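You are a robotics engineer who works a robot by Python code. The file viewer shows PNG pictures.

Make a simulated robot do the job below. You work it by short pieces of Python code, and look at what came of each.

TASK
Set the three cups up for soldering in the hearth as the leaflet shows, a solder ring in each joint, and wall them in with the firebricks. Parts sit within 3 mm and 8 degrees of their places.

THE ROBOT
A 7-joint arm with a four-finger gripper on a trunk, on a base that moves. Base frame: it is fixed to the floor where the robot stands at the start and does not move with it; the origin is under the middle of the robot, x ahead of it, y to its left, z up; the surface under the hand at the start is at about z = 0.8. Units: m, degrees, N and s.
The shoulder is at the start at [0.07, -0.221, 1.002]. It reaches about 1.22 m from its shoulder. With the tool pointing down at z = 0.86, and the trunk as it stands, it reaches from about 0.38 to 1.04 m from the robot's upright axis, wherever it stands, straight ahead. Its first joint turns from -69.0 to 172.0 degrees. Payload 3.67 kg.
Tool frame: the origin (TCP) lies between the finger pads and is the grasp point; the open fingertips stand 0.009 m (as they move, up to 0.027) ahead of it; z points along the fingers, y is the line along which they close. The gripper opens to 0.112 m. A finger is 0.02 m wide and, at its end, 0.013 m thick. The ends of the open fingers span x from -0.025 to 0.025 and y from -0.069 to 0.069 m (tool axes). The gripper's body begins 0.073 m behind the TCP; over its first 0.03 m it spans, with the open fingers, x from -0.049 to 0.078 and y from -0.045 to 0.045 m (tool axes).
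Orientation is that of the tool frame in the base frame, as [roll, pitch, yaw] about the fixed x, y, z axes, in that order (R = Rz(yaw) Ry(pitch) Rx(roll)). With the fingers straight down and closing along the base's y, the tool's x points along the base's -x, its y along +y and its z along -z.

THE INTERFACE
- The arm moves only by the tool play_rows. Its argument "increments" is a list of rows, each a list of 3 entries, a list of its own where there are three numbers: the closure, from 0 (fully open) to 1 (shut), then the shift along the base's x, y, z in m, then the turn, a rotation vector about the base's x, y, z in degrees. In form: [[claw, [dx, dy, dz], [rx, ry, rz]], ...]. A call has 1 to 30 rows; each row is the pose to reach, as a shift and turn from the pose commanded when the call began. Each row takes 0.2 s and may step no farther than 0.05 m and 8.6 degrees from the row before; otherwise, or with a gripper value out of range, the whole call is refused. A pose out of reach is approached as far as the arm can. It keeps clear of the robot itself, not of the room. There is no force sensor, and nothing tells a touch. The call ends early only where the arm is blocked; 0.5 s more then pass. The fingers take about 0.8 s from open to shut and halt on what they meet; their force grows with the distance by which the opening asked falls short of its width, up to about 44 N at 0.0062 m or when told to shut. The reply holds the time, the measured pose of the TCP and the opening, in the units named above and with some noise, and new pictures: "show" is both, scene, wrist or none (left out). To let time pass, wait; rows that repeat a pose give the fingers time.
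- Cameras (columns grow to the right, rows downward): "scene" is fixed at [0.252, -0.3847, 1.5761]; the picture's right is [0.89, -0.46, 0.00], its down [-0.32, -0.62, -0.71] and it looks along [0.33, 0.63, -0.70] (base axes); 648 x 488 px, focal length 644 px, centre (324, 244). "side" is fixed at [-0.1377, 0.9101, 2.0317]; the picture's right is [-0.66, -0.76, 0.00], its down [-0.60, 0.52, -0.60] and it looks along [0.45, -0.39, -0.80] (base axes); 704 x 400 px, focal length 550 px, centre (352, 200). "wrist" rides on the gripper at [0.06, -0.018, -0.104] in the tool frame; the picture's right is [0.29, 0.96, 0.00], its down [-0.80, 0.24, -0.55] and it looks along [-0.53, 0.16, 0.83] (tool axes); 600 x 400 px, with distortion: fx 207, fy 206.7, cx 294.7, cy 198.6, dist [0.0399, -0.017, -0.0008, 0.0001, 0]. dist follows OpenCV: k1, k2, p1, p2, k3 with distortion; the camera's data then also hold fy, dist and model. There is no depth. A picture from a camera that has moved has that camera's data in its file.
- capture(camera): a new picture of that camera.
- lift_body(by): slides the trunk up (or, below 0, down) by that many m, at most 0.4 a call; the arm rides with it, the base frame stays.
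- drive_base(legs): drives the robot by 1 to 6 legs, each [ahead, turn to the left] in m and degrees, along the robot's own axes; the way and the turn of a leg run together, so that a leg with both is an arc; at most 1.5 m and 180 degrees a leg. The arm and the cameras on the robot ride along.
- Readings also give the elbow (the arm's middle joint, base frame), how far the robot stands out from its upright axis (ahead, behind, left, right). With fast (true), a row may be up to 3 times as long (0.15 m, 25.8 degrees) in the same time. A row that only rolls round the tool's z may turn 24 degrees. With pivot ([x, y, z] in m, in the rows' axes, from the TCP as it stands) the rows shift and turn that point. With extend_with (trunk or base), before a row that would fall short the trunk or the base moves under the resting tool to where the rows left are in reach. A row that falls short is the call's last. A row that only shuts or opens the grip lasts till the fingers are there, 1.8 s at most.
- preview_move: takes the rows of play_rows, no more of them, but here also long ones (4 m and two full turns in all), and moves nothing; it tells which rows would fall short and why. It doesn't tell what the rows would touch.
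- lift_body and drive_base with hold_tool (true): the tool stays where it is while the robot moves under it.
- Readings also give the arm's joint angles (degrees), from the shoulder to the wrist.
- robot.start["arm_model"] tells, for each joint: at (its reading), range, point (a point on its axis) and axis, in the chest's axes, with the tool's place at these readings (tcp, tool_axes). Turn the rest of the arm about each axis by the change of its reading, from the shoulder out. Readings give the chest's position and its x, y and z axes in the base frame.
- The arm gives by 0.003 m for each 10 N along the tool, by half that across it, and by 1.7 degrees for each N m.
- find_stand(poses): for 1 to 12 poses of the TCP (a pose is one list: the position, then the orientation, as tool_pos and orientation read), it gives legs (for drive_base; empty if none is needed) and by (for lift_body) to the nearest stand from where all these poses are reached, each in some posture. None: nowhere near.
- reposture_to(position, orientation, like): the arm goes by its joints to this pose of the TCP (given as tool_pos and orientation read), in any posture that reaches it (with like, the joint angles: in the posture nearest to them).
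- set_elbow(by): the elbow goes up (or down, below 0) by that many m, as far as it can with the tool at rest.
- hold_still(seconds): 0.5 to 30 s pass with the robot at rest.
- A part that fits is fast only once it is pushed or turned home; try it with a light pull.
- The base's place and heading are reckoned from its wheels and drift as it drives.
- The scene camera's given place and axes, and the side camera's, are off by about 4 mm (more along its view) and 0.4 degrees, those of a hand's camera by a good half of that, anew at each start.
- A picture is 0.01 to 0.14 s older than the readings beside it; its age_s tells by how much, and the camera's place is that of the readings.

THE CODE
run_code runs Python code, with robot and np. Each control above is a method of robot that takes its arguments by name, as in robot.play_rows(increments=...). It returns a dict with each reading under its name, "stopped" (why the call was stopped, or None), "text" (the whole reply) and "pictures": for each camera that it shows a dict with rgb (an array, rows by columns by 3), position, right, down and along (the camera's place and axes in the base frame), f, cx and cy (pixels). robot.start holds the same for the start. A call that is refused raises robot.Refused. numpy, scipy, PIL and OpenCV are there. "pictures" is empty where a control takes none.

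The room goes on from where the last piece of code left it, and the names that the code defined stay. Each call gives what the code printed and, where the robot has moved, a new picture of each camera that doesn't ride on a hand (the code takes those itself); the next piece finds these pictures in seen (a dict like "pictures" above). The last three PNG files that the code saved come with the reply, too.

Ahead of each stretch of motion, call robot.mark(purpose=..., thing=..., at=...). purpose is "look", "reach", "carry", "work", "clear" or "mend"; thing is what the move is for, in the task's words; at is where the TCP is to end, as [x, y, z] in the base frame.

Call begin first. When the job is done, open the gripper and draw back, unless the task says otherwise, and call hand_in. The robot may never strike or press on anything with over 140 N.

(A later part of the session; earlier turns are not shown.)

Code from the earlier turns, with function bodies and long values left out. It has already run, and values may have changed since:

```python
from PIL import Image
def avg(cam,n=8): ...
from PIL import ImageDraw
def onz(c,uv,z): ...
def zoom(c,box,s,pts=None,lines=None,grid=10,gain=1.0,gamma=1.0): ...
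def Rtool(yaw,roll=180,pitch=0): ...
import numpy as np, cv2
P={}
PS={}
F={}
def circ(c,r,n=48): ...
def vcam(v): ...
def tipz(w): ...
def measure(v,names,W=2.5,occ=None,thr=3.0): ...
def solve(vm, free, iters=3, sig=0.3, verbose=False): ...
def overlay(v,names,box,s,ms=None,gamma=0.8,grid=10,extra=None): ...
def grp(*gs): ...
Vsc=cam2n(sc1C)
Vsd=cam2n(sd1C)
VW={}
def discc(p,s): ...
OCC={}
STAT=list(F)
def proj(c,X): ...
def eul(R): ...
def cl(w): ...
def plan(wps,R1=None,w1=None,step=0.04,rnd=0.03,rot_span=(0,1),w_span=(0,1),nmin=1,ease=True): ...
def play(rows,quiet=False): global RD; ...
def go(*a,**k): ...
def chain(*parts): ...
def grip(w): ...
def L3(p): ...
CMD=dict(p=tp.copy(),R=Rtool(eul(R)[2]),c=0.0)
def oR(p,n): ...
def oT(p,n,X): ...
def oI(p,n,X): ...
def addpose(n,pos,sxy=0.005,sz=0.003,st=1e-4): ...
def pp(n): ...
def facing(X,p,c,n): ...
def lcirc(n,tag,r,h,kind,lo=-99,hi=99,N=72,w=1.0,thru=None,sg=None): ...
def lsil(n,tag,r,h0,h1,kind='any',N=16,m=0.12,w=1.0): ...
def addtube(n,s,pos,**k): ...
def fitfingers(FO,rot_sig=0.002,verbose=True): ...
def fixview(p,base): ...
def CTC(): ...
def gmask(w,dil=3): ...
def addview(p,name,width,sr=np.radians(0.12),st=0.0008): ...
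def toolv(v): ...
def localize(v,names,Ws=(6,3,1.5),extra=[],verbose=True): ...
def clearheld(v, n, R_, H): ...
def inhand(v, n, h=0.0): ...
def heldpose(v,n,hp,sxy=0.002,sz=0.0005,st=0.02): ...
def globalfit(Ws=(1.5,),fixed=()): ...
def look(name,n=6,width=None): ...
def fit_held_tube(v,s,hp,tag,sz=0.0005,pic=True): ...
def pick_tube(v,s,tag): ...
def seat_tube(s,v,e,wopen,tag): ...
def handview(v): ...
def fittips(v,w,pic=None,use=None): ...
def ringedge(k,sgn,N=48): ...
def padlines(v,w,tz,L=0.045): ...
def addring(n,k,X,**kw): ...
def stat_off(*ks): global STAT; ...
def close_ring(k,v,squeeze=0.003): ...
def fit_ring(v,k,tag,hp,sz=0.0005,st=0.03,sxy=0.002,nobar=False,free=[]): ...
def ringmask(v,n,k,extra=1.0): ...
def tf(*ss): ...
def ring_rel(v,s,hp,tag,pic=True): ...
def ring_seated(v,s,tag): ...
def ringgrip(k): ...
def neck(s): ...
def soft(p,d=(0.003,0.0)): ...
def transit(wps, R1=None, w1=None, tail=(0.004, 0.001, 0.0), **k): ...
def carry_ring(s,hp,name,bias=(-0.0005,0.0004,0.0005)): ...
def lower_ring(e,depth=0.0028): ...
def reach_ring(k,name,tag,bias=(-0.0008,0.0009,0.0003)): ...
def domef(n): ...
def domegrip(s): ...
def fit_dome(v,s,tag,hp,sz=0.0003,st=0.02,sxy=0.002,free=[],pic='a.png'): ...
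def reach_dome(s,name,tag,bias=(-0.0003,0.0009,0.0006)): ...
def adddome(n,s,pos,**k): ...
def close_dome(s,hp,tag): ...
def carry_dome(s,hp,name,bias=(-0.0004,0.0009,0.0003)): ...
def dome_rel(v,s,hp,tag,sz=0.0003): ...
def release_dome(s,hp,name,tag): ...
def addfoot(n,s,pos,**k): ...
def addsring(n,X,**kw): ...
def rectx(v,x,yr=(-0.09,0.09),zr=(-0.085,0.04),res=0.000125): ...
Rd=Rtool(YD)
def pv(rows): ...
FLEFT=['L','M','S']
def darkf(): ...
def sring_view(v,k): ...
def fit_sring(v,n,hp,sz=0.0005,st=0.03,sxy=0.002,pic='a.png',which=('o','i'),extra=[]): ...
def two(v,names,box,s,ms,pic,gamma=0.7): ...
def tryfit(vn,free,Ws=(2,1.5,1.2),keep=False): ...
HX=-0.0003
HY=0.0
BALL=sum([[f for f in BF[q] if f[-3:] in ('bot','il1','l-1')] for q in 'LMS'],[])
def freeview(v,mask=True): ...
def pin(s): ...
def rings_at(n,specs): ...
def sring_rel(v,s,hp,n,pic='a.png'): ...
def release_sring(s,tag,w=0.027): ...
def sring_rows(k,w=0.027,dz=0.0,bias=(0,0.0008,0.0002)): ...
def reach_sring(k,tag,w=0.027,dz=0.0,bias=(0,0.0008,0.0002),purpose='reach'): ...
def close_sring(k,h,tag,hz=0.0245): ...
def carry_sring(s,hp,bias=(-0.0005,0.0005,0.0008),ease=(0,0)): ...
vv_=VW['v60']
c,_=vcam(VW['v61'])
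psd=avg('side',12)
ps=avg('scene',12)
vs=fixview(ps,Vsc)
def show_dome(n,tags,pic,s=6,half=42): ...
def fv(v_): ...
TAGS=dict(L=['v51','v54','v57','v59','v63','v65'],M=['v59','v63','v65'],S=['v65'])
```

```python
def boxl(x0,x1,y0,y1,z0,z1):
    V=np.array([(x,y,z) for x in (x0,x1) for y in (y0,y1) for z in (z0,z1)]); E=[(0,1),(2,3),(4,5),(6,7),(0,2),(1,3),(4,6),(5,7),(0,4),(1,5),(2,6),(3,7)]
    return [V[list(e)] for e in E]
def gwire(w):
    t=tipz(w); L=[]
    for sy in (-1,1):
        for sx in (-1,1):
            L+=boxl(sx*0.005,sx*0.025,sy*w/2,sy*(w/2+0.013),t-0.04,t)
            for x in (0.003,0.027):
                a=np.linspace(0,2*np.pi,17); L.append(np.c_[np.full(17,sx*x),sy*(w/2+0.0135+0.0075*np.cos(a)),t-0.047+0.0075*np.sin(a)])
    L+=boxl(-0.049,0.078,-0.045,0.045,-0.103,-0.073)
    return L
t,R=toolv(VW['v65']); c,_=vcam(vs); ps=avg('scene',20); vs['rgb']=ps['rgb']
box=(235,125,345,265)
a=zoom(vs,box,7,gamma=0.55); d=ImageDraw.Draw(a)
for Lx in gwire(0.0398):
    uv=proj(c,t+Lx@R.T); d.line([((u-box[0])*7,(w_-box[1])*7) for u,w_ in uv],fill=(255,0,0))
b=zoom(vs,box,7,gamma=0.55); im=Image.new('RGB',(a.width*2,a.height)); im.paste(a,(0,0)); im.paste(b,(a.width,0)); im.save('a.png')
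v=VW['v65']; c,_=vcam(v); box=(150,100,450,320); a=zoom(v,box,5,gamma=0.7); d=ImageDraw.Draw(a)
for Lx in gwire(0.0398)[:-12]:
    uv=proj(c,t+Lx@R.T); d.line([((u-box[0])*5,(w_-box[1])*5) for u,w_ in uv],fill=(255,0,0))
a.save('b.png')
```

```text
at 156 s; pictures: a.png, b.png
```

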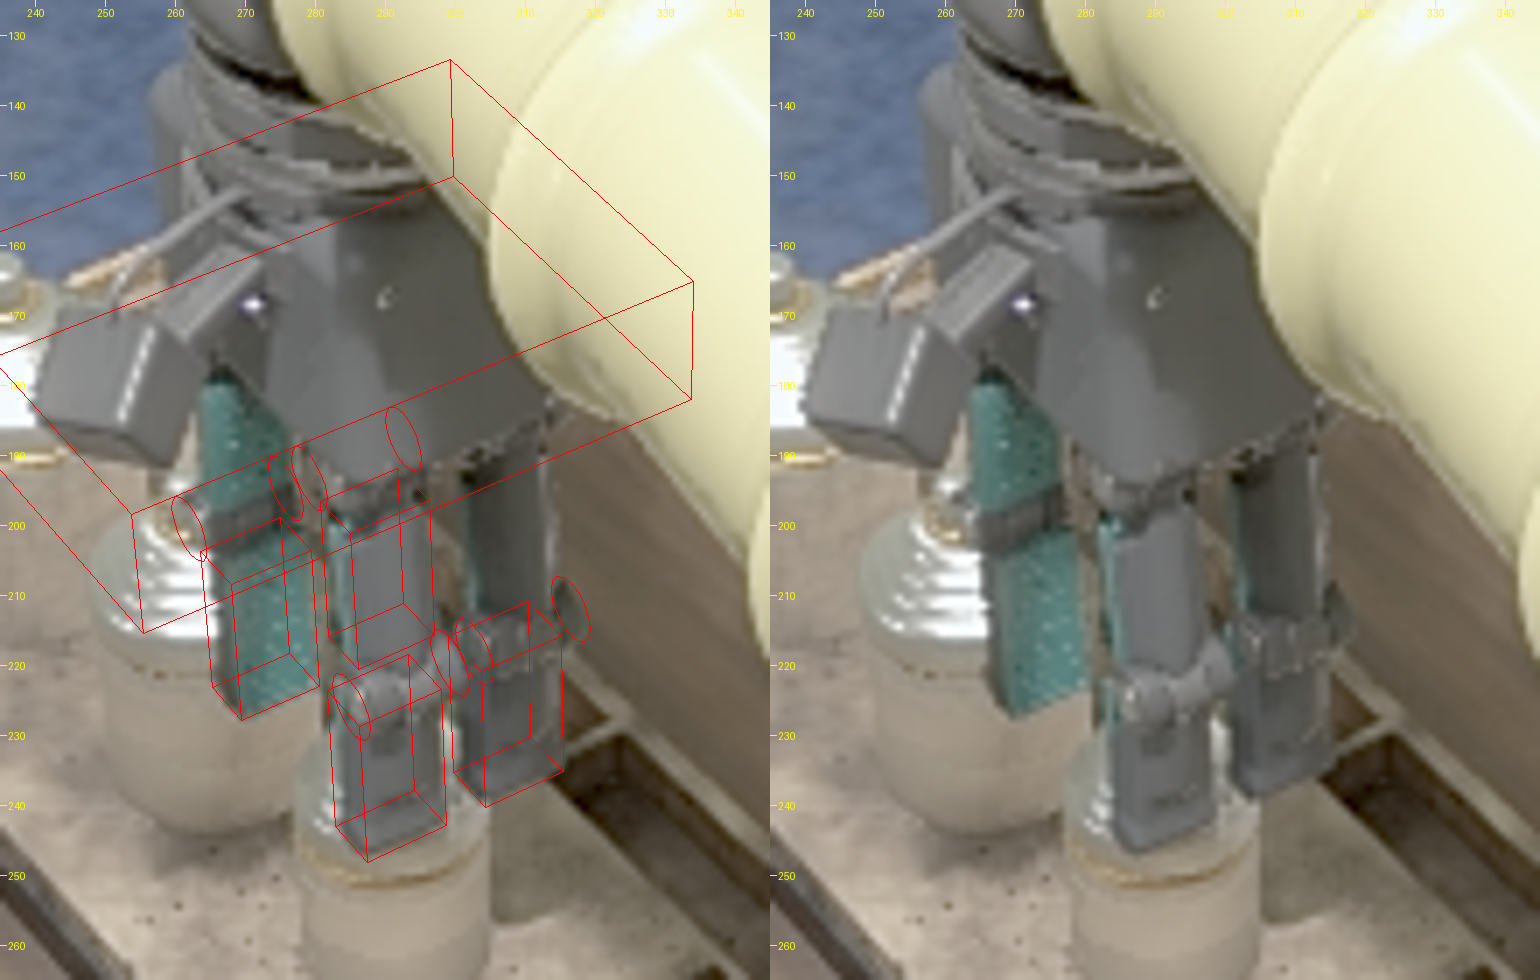

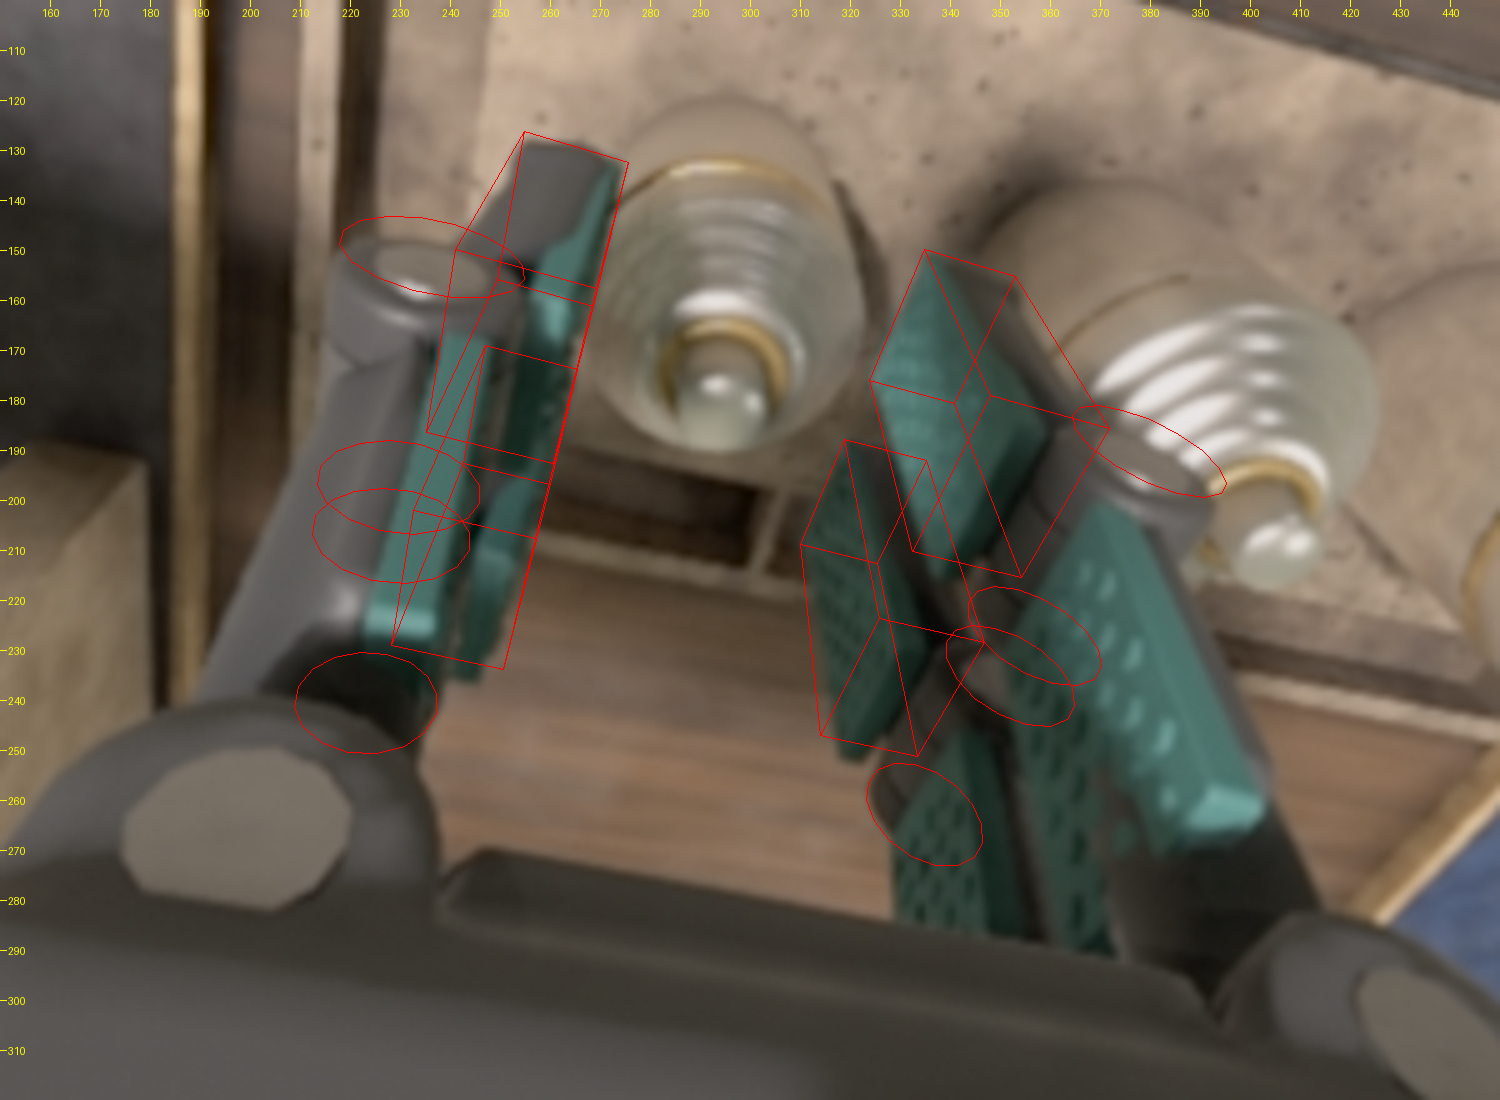

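```python
def gpts(w):
    t=tipz(w); Q=[]
    def bx(x0,x1,y0,y1,z0,z1,n=(5,4,9)):
        g=np.meshgrid(*[np.linspace(a,b,k) for (a,b),k in zip(((x0,x1),(y0,y1),(z0,z1)),n)]); Q.append(np.stack([q.ravel() for q in g],1))
    for sy in (-1,1):
        for sx in (-1,1):
            bx(sx*0.005,sx*0.025,sy*w/2,sy*(w/2+0.013),t-0.04,t)
            a=np.linspace(0,2*np.pi,17)
            for x in np.linspace(0.004,0.026,6): Q.append(np.c_[np.full(17,sx*x),sy*(w/2+0.0135+0.0075*np.cos(a)),t-0.047+0.0075*np.sin(a)])
            for f in np.linspace(0,1,10):
                yc=(1-f)*(w/2+0.0135)+f*0.035; zc=(1-f)*(t-0.047)+f*(-0.075); bx(sx*0.005,sx*0.025,sy*(yc-0.011),sy*(yc+0.007),zc,zc,(5,3,1))
    bx(-0.049,0.078,-0.045,0.045,-0.103,-0.073,(14,10,3))
    return np.vstack(Q)
def dbox(X,x,y,th,l,w,z0,z1):
    d=X[:,:2]-[x,y]; a=np.abs(d@[np.cos(th),np.sin(th)])-l; b=np.abs(d@[-np.sin(th),np.cos(th)])-w; c=np.maximum(z0-X[:,2],X[:,2]-z1)
    q=np.c_[a,b,c]; return (np.linalg.norm(np.maximum(q,0),axis=1)+np.minimum(q.max(1),0)).min()
def dcyl(X,x,y,r,z0,z1):
    q=np.c_[np.hypot(X[:,0]-x,X[:,1]-y)-r,np.maximum(z0-X[:,2],X[:,2]-z1)]; return (np.linalg.norm(np.maximum(q,0),axis=1)+np.minimum(q.max(1),0)).min()
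BLEFT=['B1','B2','B3','B4','B5']
def clear_mat(p,R,w,skip=()):
    X=p+R.apply(gpts(w)); out={}
    for b in BLEFT:
        if b not in skip: out[b]=round(1000*dbox(X,P[b+'_x'],P[b+'_y'],P[b+'_th'],P['B_l'],P['B_w'],0.808,P['B_z']),1)
    for s in FLEFT:
        if 'f'+s not in skip: out['f'+s]=round(1000*dcyl(X,P['f'+s+'_x'],P['f'+s+'_y'],P['sF'+s+'_R'],0.8266,0.83),1)
    return out
def footw(s): return 2*np.sqrt(P['sF'+s+'_R']**2-0.005**2)
FZ=0.0218; ZF=0.8084+P['sF_H']+FZ
print([footw(s) for s in 'LMS'],ZF)
for s,yaws,w in (('S',[187.2],0.04),('L',[275,280],0.056),('M',[274,277,280,283,286,289],0.044)):
    for y in yaws: print(s,y,clear_mat(np.array([P['f'+s+'_x'],P['f'+s+'_y'],ZF]),Rtool(y),w))
def foot_rows(s,R1,w,dz=0.0,bias=(-0.0004,0.0006,0.0004),off=(0,0,0),zc=None,**k):
    tgt=np.array([P['f'+s+'_x'],P['f'+s+'_y'],ZF+dz])-R1.apply([HX,HY,0])-bias+off; p0=CMD['p'].copy(); zc=zc or max(0.945,p0[2]+0.03)
    return tgt,transit([[p0[0],p0[1],zc],[tgt[0],tgt[1],min(zc,0.95)],tgt],R1,w,rnd=0.025,**k)
tgt,rows=foot_rows('S',Rd,0.040); print(pv(rows))
for c_,p_,R_ in rows: print(round(c_,3),p_.round(4))
```

```text
[np.float64(0.04652432748267758), np.float64(0.0378949953326996), np.float64(0.02983616000986594)] 0.8516857087213655
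S 187.2 {'B1': np.float64(82.5), 'B2': np.float64(17.2), 'B3': np.float64(165.7), 'B4': np.float64(77.1), 'B5': np.float64(28.7), 'fL': np.float64(77.2), 'fM': np.float64(200.5), 'fS': np.float64(4.9)}
L 275 {'B1': np.float64(64.0), 'B2': np.float64(16.4), 'B3': np.float64(33.6), 'B4': np.float64(24.2), 'B5': np.float64(17.2), 'fL': np.float64(4.6), 'fM': np.float64(75.3), 'fS': np.float64(71.2)}
L 280 {'B1': np.float64(63.1), 'B2': np.float64(18.5), 'B3': np.float64(32.1), 'B4': np.float64(20.9), 'B5': np.float64(19.3), 'fL': np.float64(4.6), 'fM': np.float64(77.3), 'fS': np.float64(69.8)}
M 274 {'B1': np.float64(160.4), 'B2': np.float64(110.5), 'B3': np.float64(15.1), 'B4': np.float64(-0.0), 'B5': np.float64(111.6), 'fL': np.float64(74.4), 'fM': np.float64(3.0), 'fS': np.float64(200.0)}
M 277 {'B1': np.float64(162.6), 'B2': np.float64(111.8), 'B3': np.float64(16.7), 'B4': np.float64(-0.1), 'B5': np.float64(112.9), 'fL': np.float64(75.1), 'fM': np.float64(3.0), 'fS': np.float64(200.1)}
M 280 {'B1': np.float64(163.2), 'B2': np.float64(113.4), 'B3': np.float64(15.7), 'B4': np.float64(0.5), 'B5': np.float64(112.1), 'fL': np.float64(76.0), 'fM': np.float64(3.0), 'fS': np.float64(200.4)}
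M 283 {'B1': np.float64(162.2), 'B2': np.float64(115.2), 'B3': np.float64(14.0), 'B4': np.float64(2.2), 'B5': np.float64(110.9), 'fL': np.float64(77.0), 'fM': np.float64(3.0), 'fS': np.float64(200.8)}
M 286 {'B1': np.float64(160.6), 'B2': np.float64(117.2), 'B3': np.float64(12.3), 'B4': np.float64(0.9), 'B5': np.float64(109.8), 'fL': np.float64(78.1), 'fM': np.float64(3.0), 'fS': np.float64(201.4)}
M 289 {'B1': np.float64(158.6), 'B2': np.float64(119.4), 'B3': np.float64(10.5), 'B4': np.float64(-0.4), 'B5': np.float64(108.9), 'fL': np.float64(79.4), 'fM': np.float64(3.0), 'fS': np.float64(202.1)}
every row is in reach
0.643 [0.5297 0.2879 0.9223]
0.643 [0.5297 0.2838 0.9389]
0.643 [0.5302 0.2567 0.9464]
0.643 [0.5309 0.2186 0.9464]
0.643 [0.5316 0.1801 0.9464]
0.643 [0.5323 0.1415 0.9464]
0.643 [0.5329 0.1036 0.9428]
0.643 [0.5331 0.094  0.9079]
0.643 [0.5331 0.094  0.8787]
0.643 [0.5331 0.094  0.8611]
0.643 [0.5331 0.094  0.8553]
0.643 [0.5331 0.094  0.8523]
0.643 [0.5331 0.094  0.8513]
at 156 s; pictures: scene, side
```

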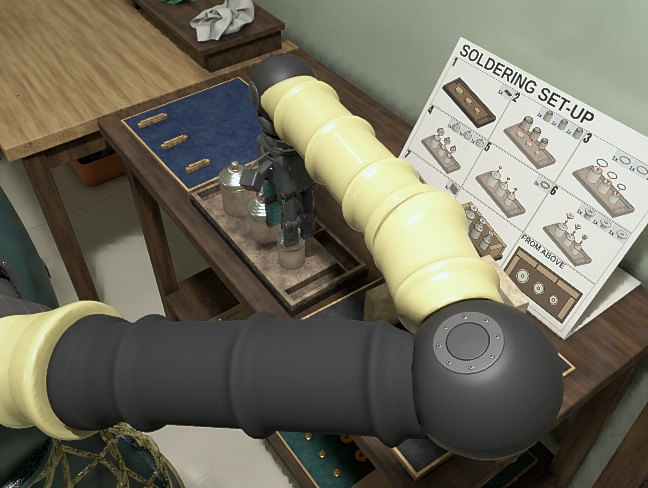

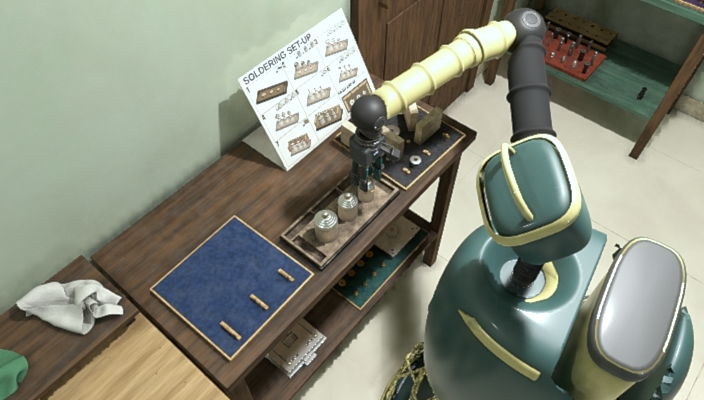

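```python
def foot_view(v,s,box=(235,115,355,235)):
    n='f'+s; v['occ'].pop(n,None); ms=localize(v,[f for f in darkf() if F[f]['grp']!=n],(4,2,1.5)); vh=dict(v); vh['mask']=gmask(v['width'],0)
    for W in (3,1.5,1.2):
        m2=measure(vh,grp(n),W); sd,stats=solve([(vh,m2)],[n+'_x',n+'_y'])
    h=inhand(v,n,P['sF_H'])[0]; print(n,stats,'at',P[n+'_x'],P[n+'_y'],'top in hand',(h*1000).round(2))
    ms.update(m2); two(v,darkf(),box,7,ms,'a.png'); overlay(v,darkf(),(0,0,600,300),2,ms,grid=0).save('b.png'); return h
robot.mark(purpose='reach',thing='foot of the small cup',at=L3(tgt)); play(rows)
v=look('v66',10); h=foot_view(v,'S')
```

```text
t 158.8 n 13 pos [0.5329, 0.0944, 0.8505] err mm [-0.2  0.4 -0.8] ori [179.7, 0.0, -172.5] w 0.0398 q [130.3, 88.0, 59.8, 138.1, -81.4, -95.6, 60.9] chest z 1.0009
v66 [(262, 0.12)] tool-cmd [-0.62  1.45  0.5 ] rpy [ -0.25  -0.11 187.4 ] sd [0.4  0.31 0.16 0.09 0.07 0.04]
fS [(98, 0.28)] at 0.5333823387914998 0.09463231977477804 top in hand [-0.83 -1.03 21.88]
at 159 s; pictures: scene, side, a.png, b.png
```

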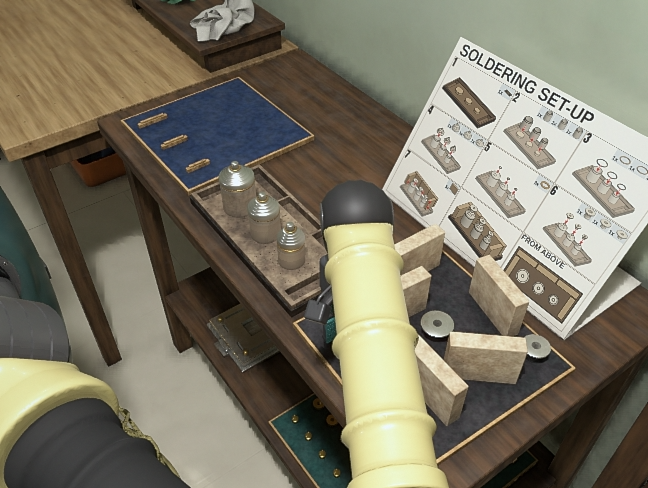

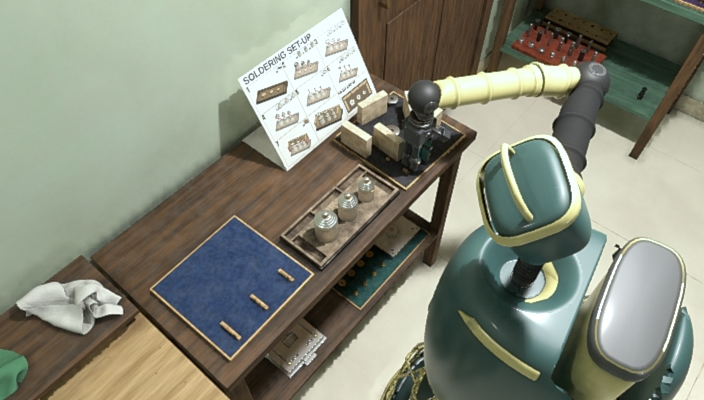

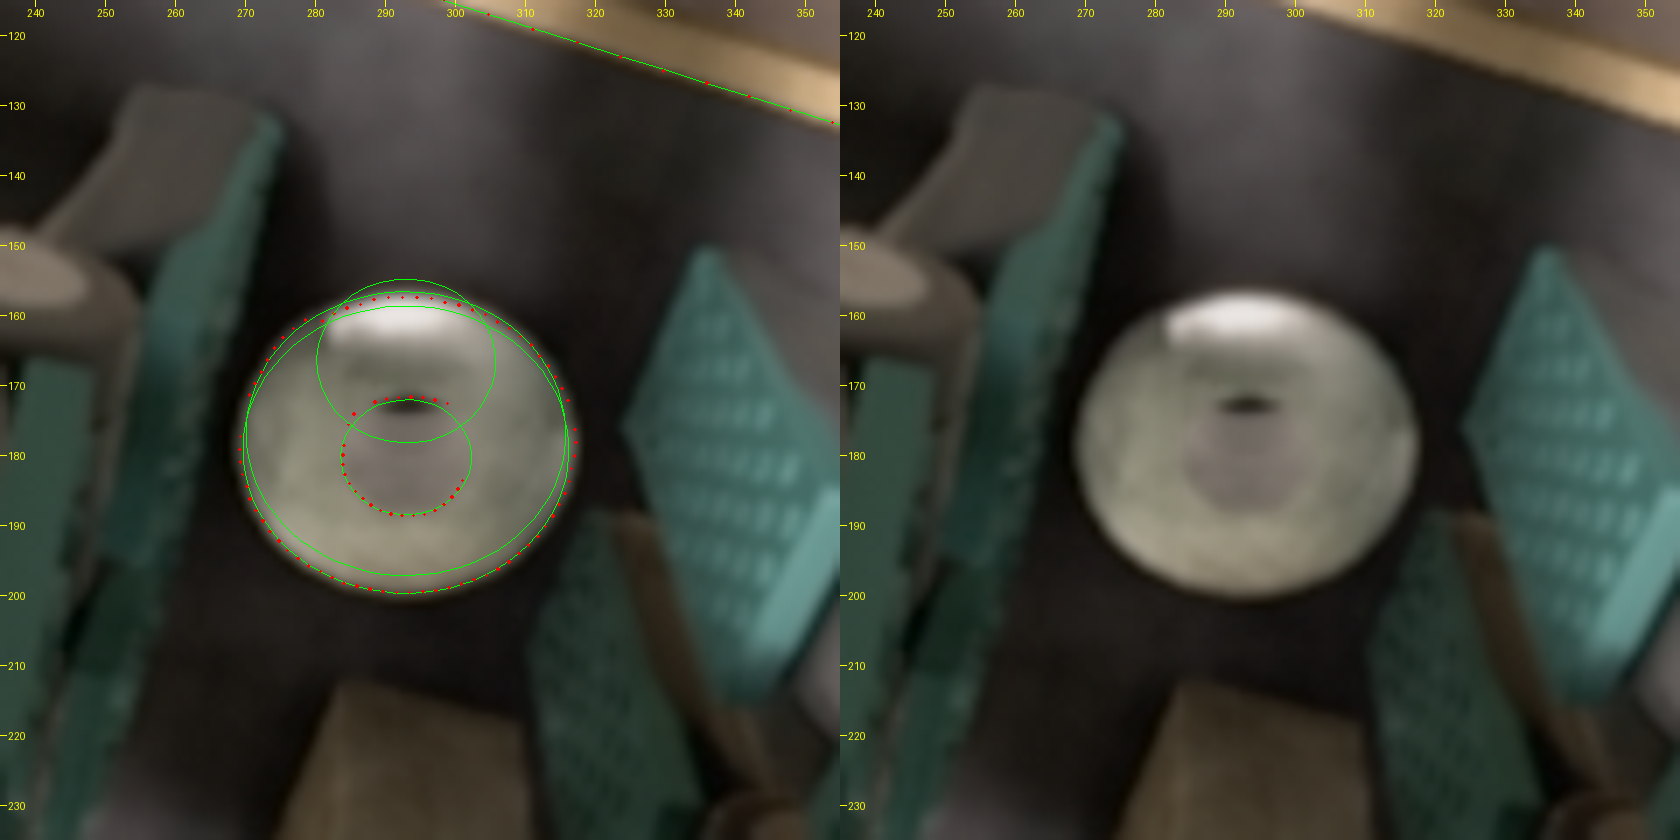

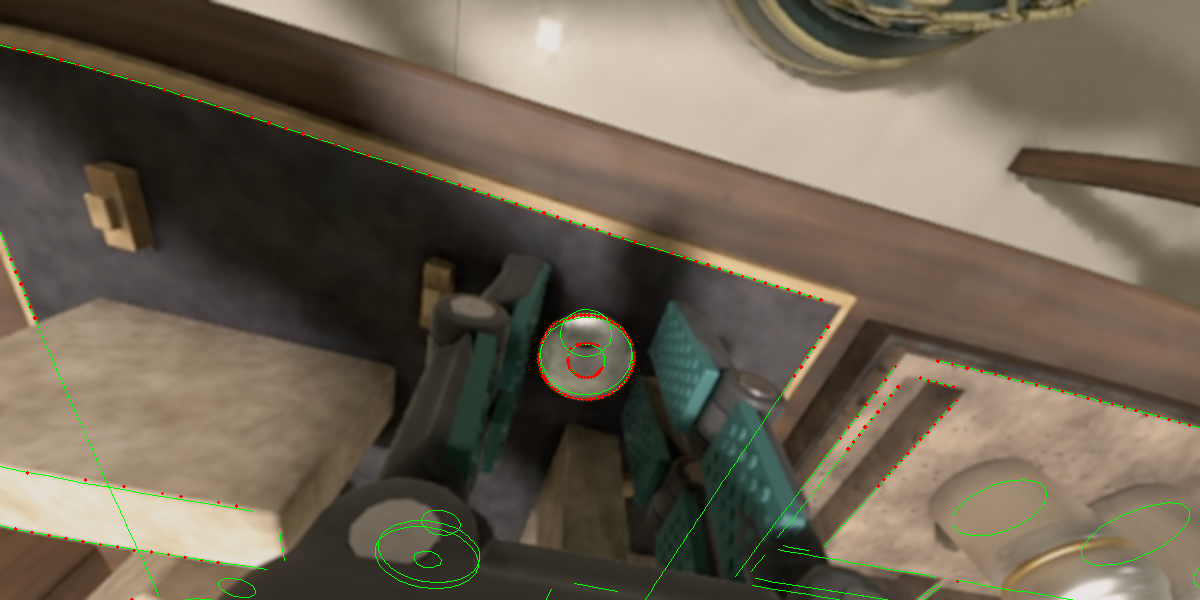

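```python
def fv0(v_):
    w=dict(v_); w['occ']={}; w['mask']=gmask(v_['width'],1); return w
for t in ('v47','v52','v55'): pass
vn=[(fv0(VW[t]),grp('fS')) for t in ('v47','v52','v55','v60','v61','v66')]+[(dict(Vsc,occ={}),grp('fS'))]
free=['fS_x','fS_y','sFS_R','sF_H','sF_Hd','sF_rh','sF_rs']
out,vm=tryfit(vn,free,keep=True)
ims=[]
for (v_,ms),t in zip(vm,('v47','v52','v55','v60','v61','v66')):
    if t in('v47','v52','v66'):
        c,_=vcam(v_); u,w_=proj(c,oT(P,'fS',np.array([[0,0,0.012]])))[0]; box=(int(u)-33,int(w_)-33,int(u)+33,int(w_)+33)
        ims.append((overlay(v_,grp('fS'),box,9,ms,gamma=0.6),zoom(v_,box,9,gamma=0.5)))
im=Image.new('RGB',(ims[0][0].width*3,ims[0][0].height*2))
for i,(a,b) in enumerate(ims): im.paste(a,(i*a.width,0)); im.paste(b,(i*a.width,a.height))
im.save('a.png')
```

```text
[(12, 0.32), (105, 0.22), (108, 0.24), (29, 0.2), (14, 0.59), (91, 0.27), (120, 0.1)] {'fS_x': (np.float64(533.14), np.float64(0.04)), 'fS_y': (np.float64(94.55), np.float64(0.05)), 'sFS_R': (np.float64(15.85), np.float64(0.04)), 'sF_H': (np.float64(21.41), np.float64(0.06)), 'sF_Hd': (np.float64(18.49), np.float64(0.12)), 'sF_rh': (np.float64(6.37), np.float64(0.04)), 'sF_rs': (np.float64(9.77), np.float64(0.12))}
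at 159 s; pictures: a.png
```

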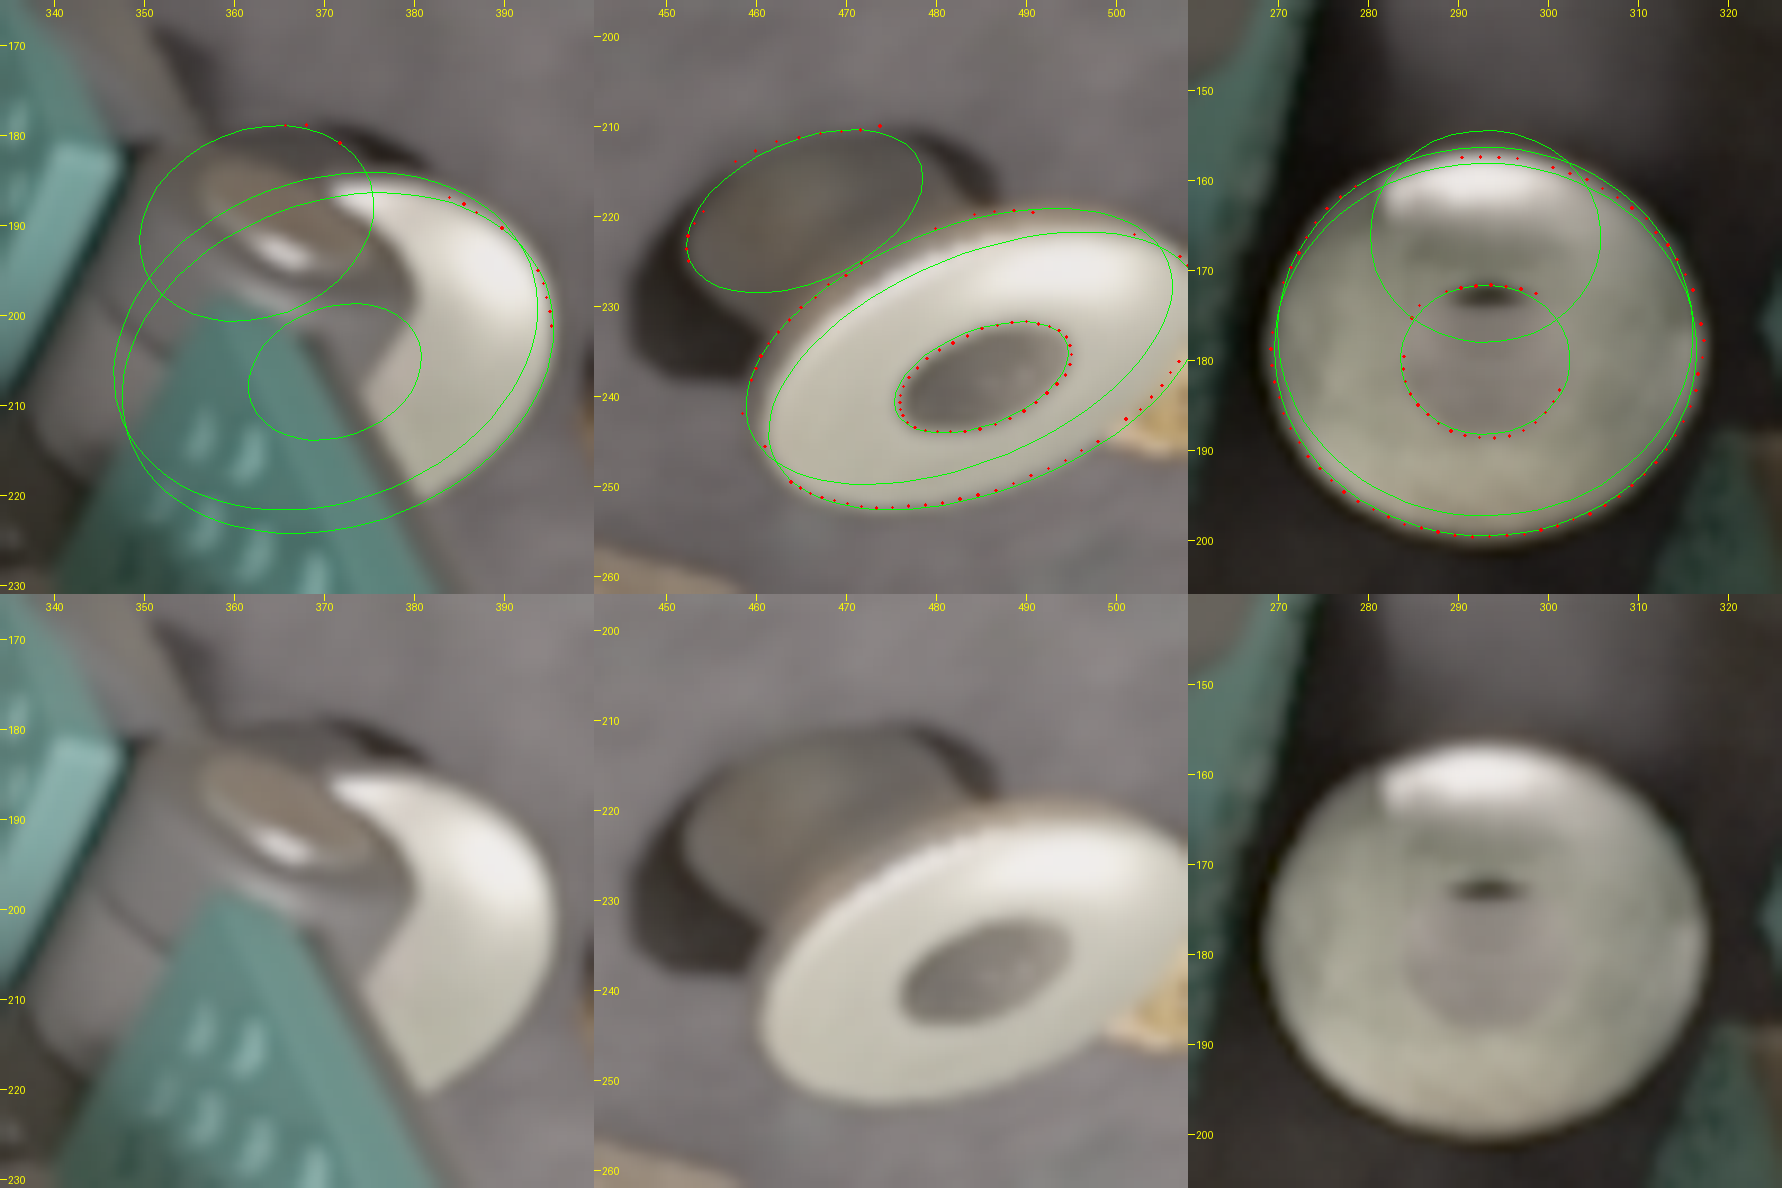

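```python
def footf(n): return [k for k in grp(n) if not k.endswith('bot')]
def fit_foot(v,s,tag,hp,sz=0.0003,st=0.02,sxy=0.002,pic='a.png',extra=[],ms0=None,fs=None):
    n='F'+s+tag; t,R=toolv(v); addfoot(n,s,t+R@hp[0]); heldpose(v,n,hp,sxy=sxy,sz=sz,st=st)
    vh=dict(v); vh['occ']={}; vh['mask']=gmask(v['width'],0)
    c,_=vcam(v); m=np.zeros((400,600),'uint8'); X=oT(P,n,circ([0,0,P['sF_H']],P['sF'+s+'_R']+0.002)); xh=(X-t)@R
    cv2.fillConvexPoly(m,cv2.convexHull(np.int32(proj(c,X[xh[:,0]<0.002]))),1); 
    near=np.zeros((400,600),'uint8'); C=CTC(); tz=tipz(v['width']); w=v['width']
    for sy in (-1,1):
        A=[(x,sy*y,z) for x in (0.0045,0.0255) for y,z in ((w/2-0.0004,tz),(w/2+0.0135,tz),(w/2-0.0004,tz-0.04),(w/2+0.016,tz-0.036))]
        cv2.fillConvexPoly(near,cv2.convexHull(np.int32(proj(C,np.array(A)))),1)
    vh['mask']=(vh['mask']&(m==0))|(near>0)
    for W in (2.5,1.5,1.2):
        m2=measure(vh,[n+'.'+q for q in fs] if fs else footf(n),W); sd,stats=solve([(vh,m2)],pp(n))
    h=inhand(v,n); top=inhand(v,n,P['sF_H'])[0]
    print(n,stats,'bottom in hand',(h[0]*1000).round(2),'top',(top*1000).round(2),h[1].round(3),'at',np.round([P[n+'_'+q]*1000 for q in 'xyz'],2),'sd',np.round([sd[q]*1000 for q in pp(n)],2))
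    if ms0: m2={**ms0,**m2}
    if pic: two(v,footf(n)+extra,(235,110,355,230),7,m2,pic)
    return h,top
def close_foot(s,h,tag,sq=0.004):
    d=CMD['R'].apply([h[0]-HX,h[1]-HY,0]); d[2]=0; b=CMD['p']+d
    rows=[(CMD['c'],b,CMD['R'])] if np.linalg.norm(d)>0.0006 else []
    if not rows: b=CMD['p']
    play(rows+[(cl(footw(s)-sq),b,CMD['R'])]); FLEFT.remove(s); OCC.pop('f'+s,None)
    v=look(tag,10); localize(v,darkf(),(3,2,1.5)); t,R=toolv(v)
    hp,top=fit_foot(v,s,'g',(np.array([HX,0,t[2]-0.8084]),R.T@[0,0,1.]),st=0.01); return hp
hp=close_foot('S',h,'v67')
```

```text
t 160.0 n 2 pos [0.534, 0.0932, 0.8521] err mm [0.2 0.1 0.8] ori [179.6, 0.0, -172.6] w 0.0288 q [130.4, 88.2, 59.9, 138.0, -81.4, -95.7, 60.7] chest z 1.0009
v67 [(263, 0.13)] tool-cmd [-0.53  1.1   0.66] rpy [ -0.37  -0.09 187.4 ] sd [0.4  0.31 0.16 0.08 0.07 0.04]
FSg [(72, 0.22)] bottom in hand [-0.65 -0.29 43.39] top [-0.54 -0.12 21.98] [ 0.005  0.008 -1.   ] at [533.81  94.22 808.54] sd [0.23 0.18 0.27 9.02 8.09]
at 160 s; pictures: scene, side, a.png
```

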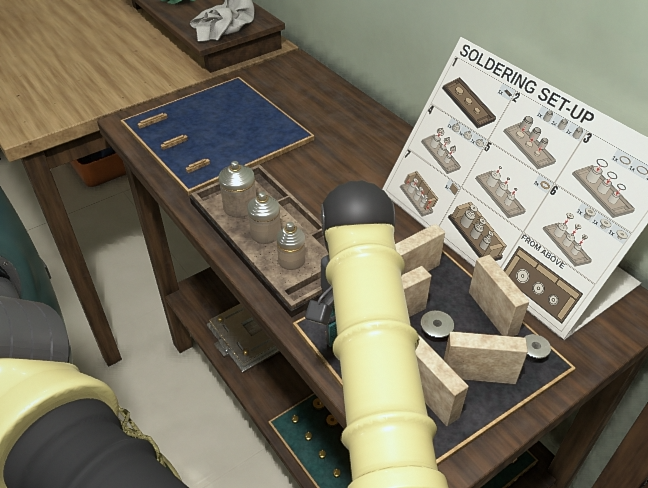

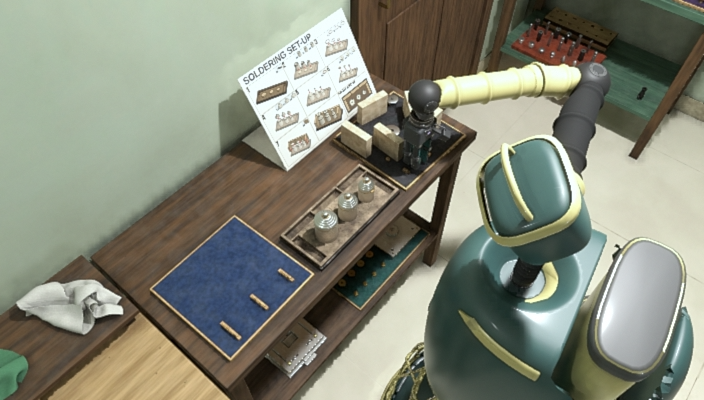

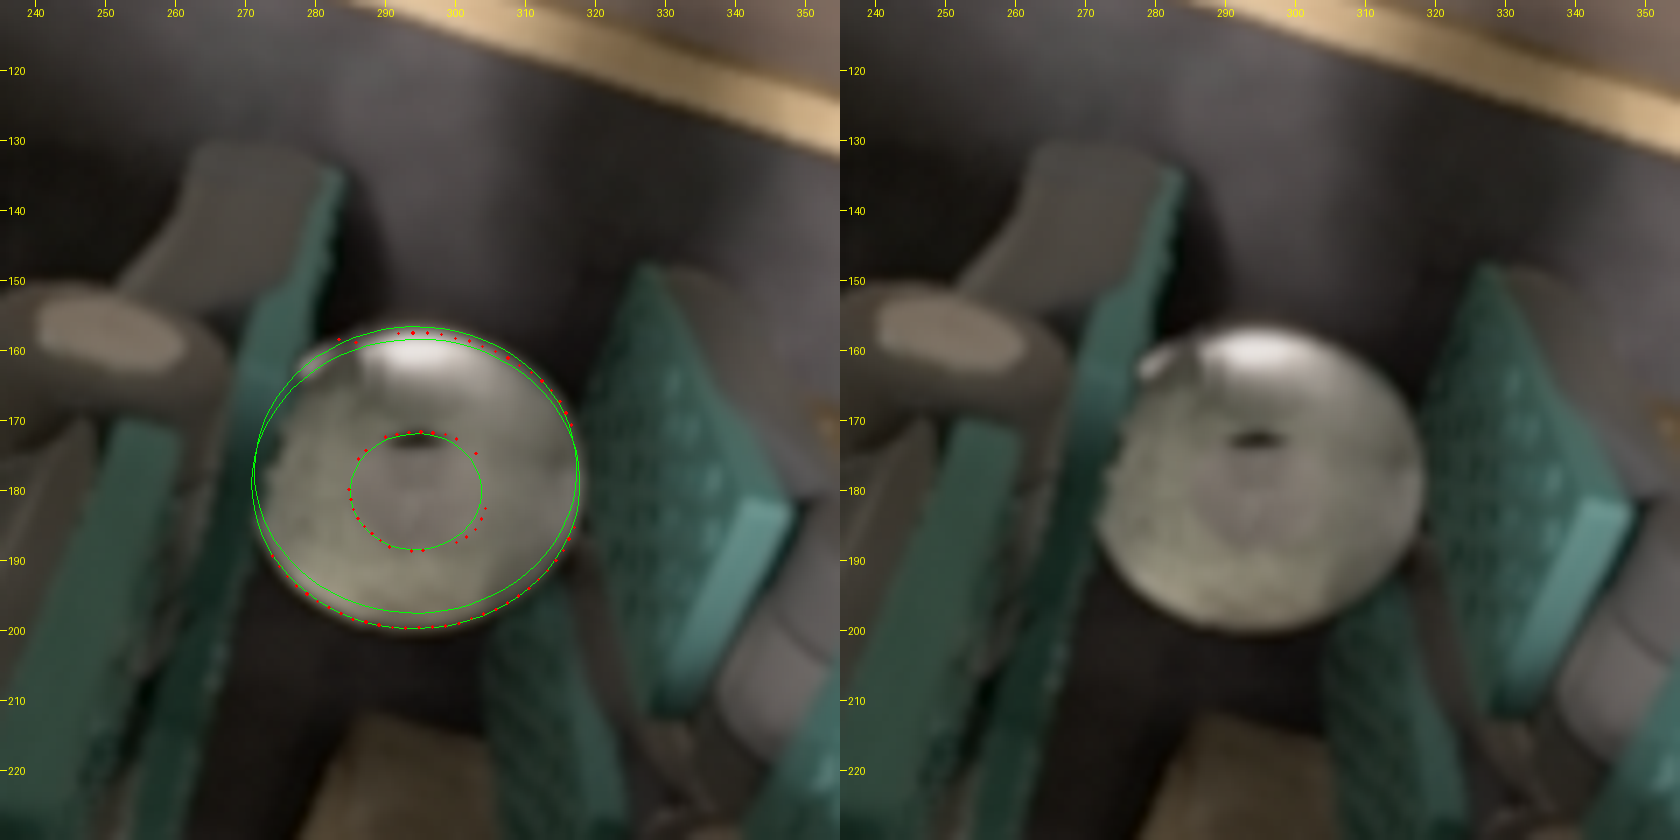

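```python
def carry_foot(s,hp,bias=(-0.0004,0.0003,0.0012),R1=None,via=None,zc=None,**k):
    R1=R1 or CMD['R']; N=pin(s); p0=CMD['p'].copy(); hov=N+[0,0,0.004+hp[0][2]]-R1.apply(hp[0]*[1,1,0])-bias; zc=zc or hov[2]+0.02
    rows=transit([[p0[0],p0[1],zc]]+(via or [])+[[hov[0],hov[1],zc],hov],R1,rnd=0.03,**k); print(len(rows),pv(rows))
    return hov,rows
def foot_rel(v,s,hp,tag,st=0.008,refit=True):
    t,R=toolv(v); X=t+R@hp[0]; nd='D'+s+'1'
    v['occ'].pop(nd,None); v['occ'].pop('T'+s+'1',None); v['occ']['held']=('cyl',X[0],X[1],P['sF'+s+'_R']+0.0015,X[2]+0.018,X[2]+0.022); v['occ']['stem']=('cyl',X[0],X[1],0.011,X[2],X[2]+0.022)
    ms=localize(v,STAT,(3,2,1.2)); vh=dict(v); vh['mask']=gmask(v['width'],1); vh['occ']={k:v['occ'][k] for k in ('held','stem')}
    old=pin(s); out,vm=tryfit([(vh,[nd+'.bot',nd+'.rim'])],[nd+'_x',nd+'_y']); dd=np.array([out[nd+'_x']-P[nd+'_x'],out[nd+'_y']-P[nd+'_y']]); print('dome seen - map',(dd*1000).round(2))
    h,top=fit_foot(v,s,tag,hp,st=st,sxy=0.001,extra=[nd+'.bot',nd+'.rim'],ms0=vm[0][1]); n='F'+s+tag
    e=np.array([P[n+'_'+q] for q in 'xyz'])-pin(s); t,R=toolv(v); e0=t+R@hp[0]-pin(s)
    print('foot bottom - pin top',(e*1000).round(2),'by hand',(e0*1000).round(2),'tilt',np.degrees([P[n+'_ax'],P[n+'_ay']]).round(2)); return e,e0,dd
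hov,rows=carry_foot('S',hp)
robot.mark(purpose='carry',thing='foot of the small cup',at=L3(hov-[0,0,0.011])); play(rows)
v=look('v68',10); e,e0,dd=foot_rel(v,'S',hp,'h')
```

```text
13 every row is in reach
t 162.8 n 13 pos [0.5315, 0.2888, 0.9443] err mm [ 1.7  1.3 -0.1] ori [179.9, 0.0, -172.6] w 0.0288 q [128.5, 58.8, 69.6, 132.4, -66.8, -87.1, 80.2] chest z 1.0008
v68 [(395, 0.12)] tool-cmd [-0.1   1.58  2.07] rpy [ -0.18  -0.09 187.37] sd [0.43 0.18 0.15 0.07 0.13 0.04]
[(27, 0.18)] {'DS1_x': (np.float64(530.0), np.float64(0.1)), 'DS1_y': (np.float64(287.78), np.float64(0.1))}
dome seen - map [0.04 0.14]
FSh [(76, 0.1)] bottom in hand [-0.6  -0.29 43.54] top [-0.6  -0.05 22.13] [ 0.     0.011 -1.   ] at [530.23 289.   902.88] sd [0.21 0.16 0.26 7.03 6.72]
foot bottom - pin top [0.17 1.4  4.72] by hand [0.22 1.4  4.87] tilt [-0.47  0.02]
at 163 s; pictures: scene, side, a.png
```

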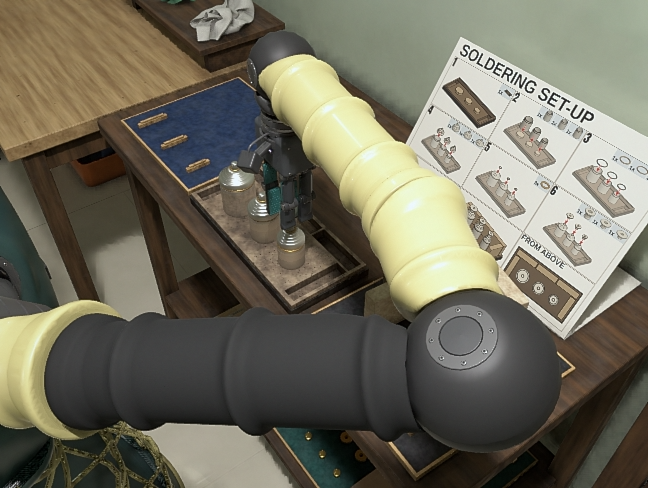

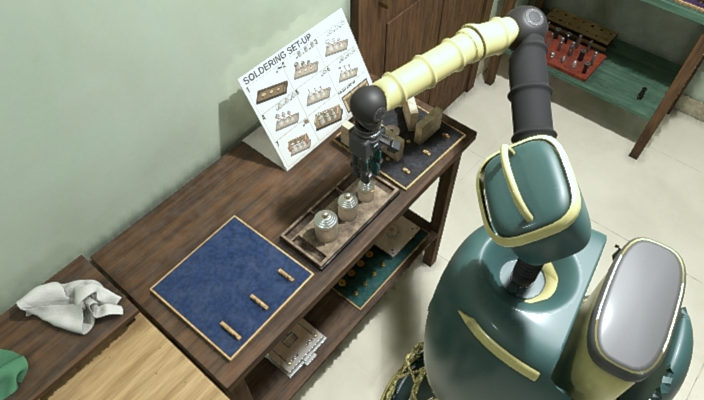

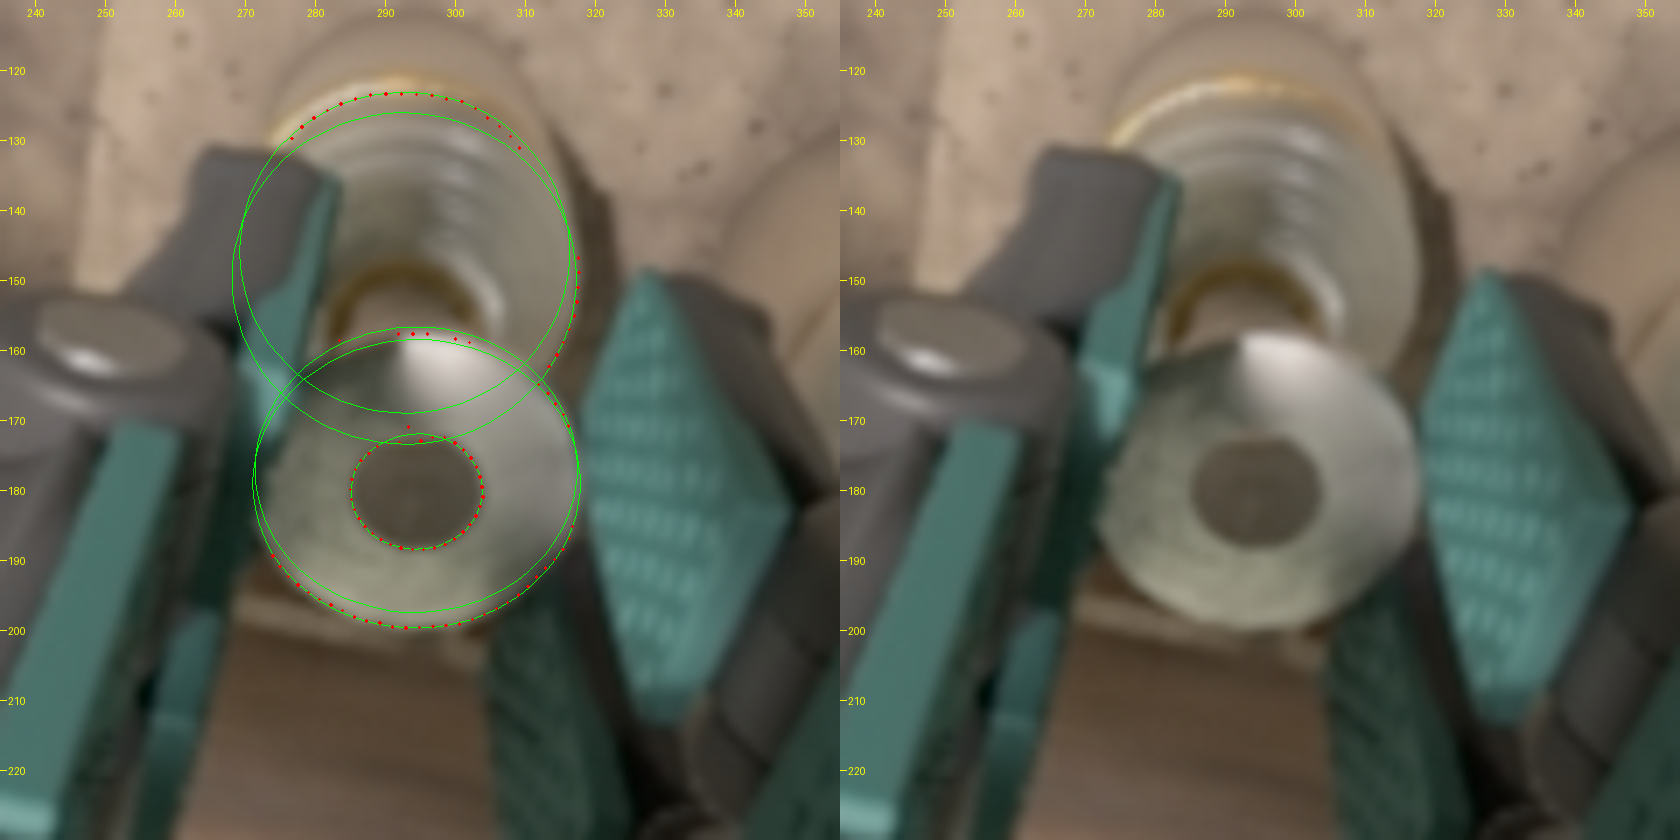

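```python
def nudge(e,zto):
    p0=CMD['p'].copy(); b=p0-[e[0],e[1],e[2]-zto]; a=b+[0,0,0.3*(p0[2]-b[2])]
    play([(CMD['c'],a,CMD['R']),(CMD['c'],b,CMD['R'])])
nudge(np.array([0.00015,0.00130,0.00475]),0.0016)
v=look('v69',10); e,e0,dd=foot_rel(v,'S',hp,'i')
```

```text
t 163.5 n 2 pos [0.5301, 0.2862, 0.9417] err mm [ 0.5 -0.   0.5] ori [179.9, -0.1, -172.6] w 0.0288 q [128.4, 59.2, 69.3, 132.7, -67.1, -86.9, 80.2] chest z 1.0008
v69 [(383, 0.11)] tool-cmd [-0.48  0.18  1.26] rpy [ -0.19  -0.1  187.34] sd [0.43 0.18 0.15 0.07 0.12 0.04]
[(25, 0.15)] {'DS1_x': (np.float64(530.0), np.float64(0.1)), 'DS1_y': (np.float64(287.76), np.float64(0.1))}
dome seen - map [0.05 0.12]
FSi [(76, 0.12)] bottom in hand [-0.6  -0.36 43.42] top [-0.48 -0.1  22.01] [ 0.006  0.012 -1.   ] at [529.7  286.24 899.04] sd [0.21 0.16 0.26 7.04 6.7 ]
foot bottom - pin top [-0.36 -1.37  0.88] by hand [-0.32 -1.29  0.91] tilt [-0.48 -0.28]
at 164 s; pictures: scene, side, a.png
```

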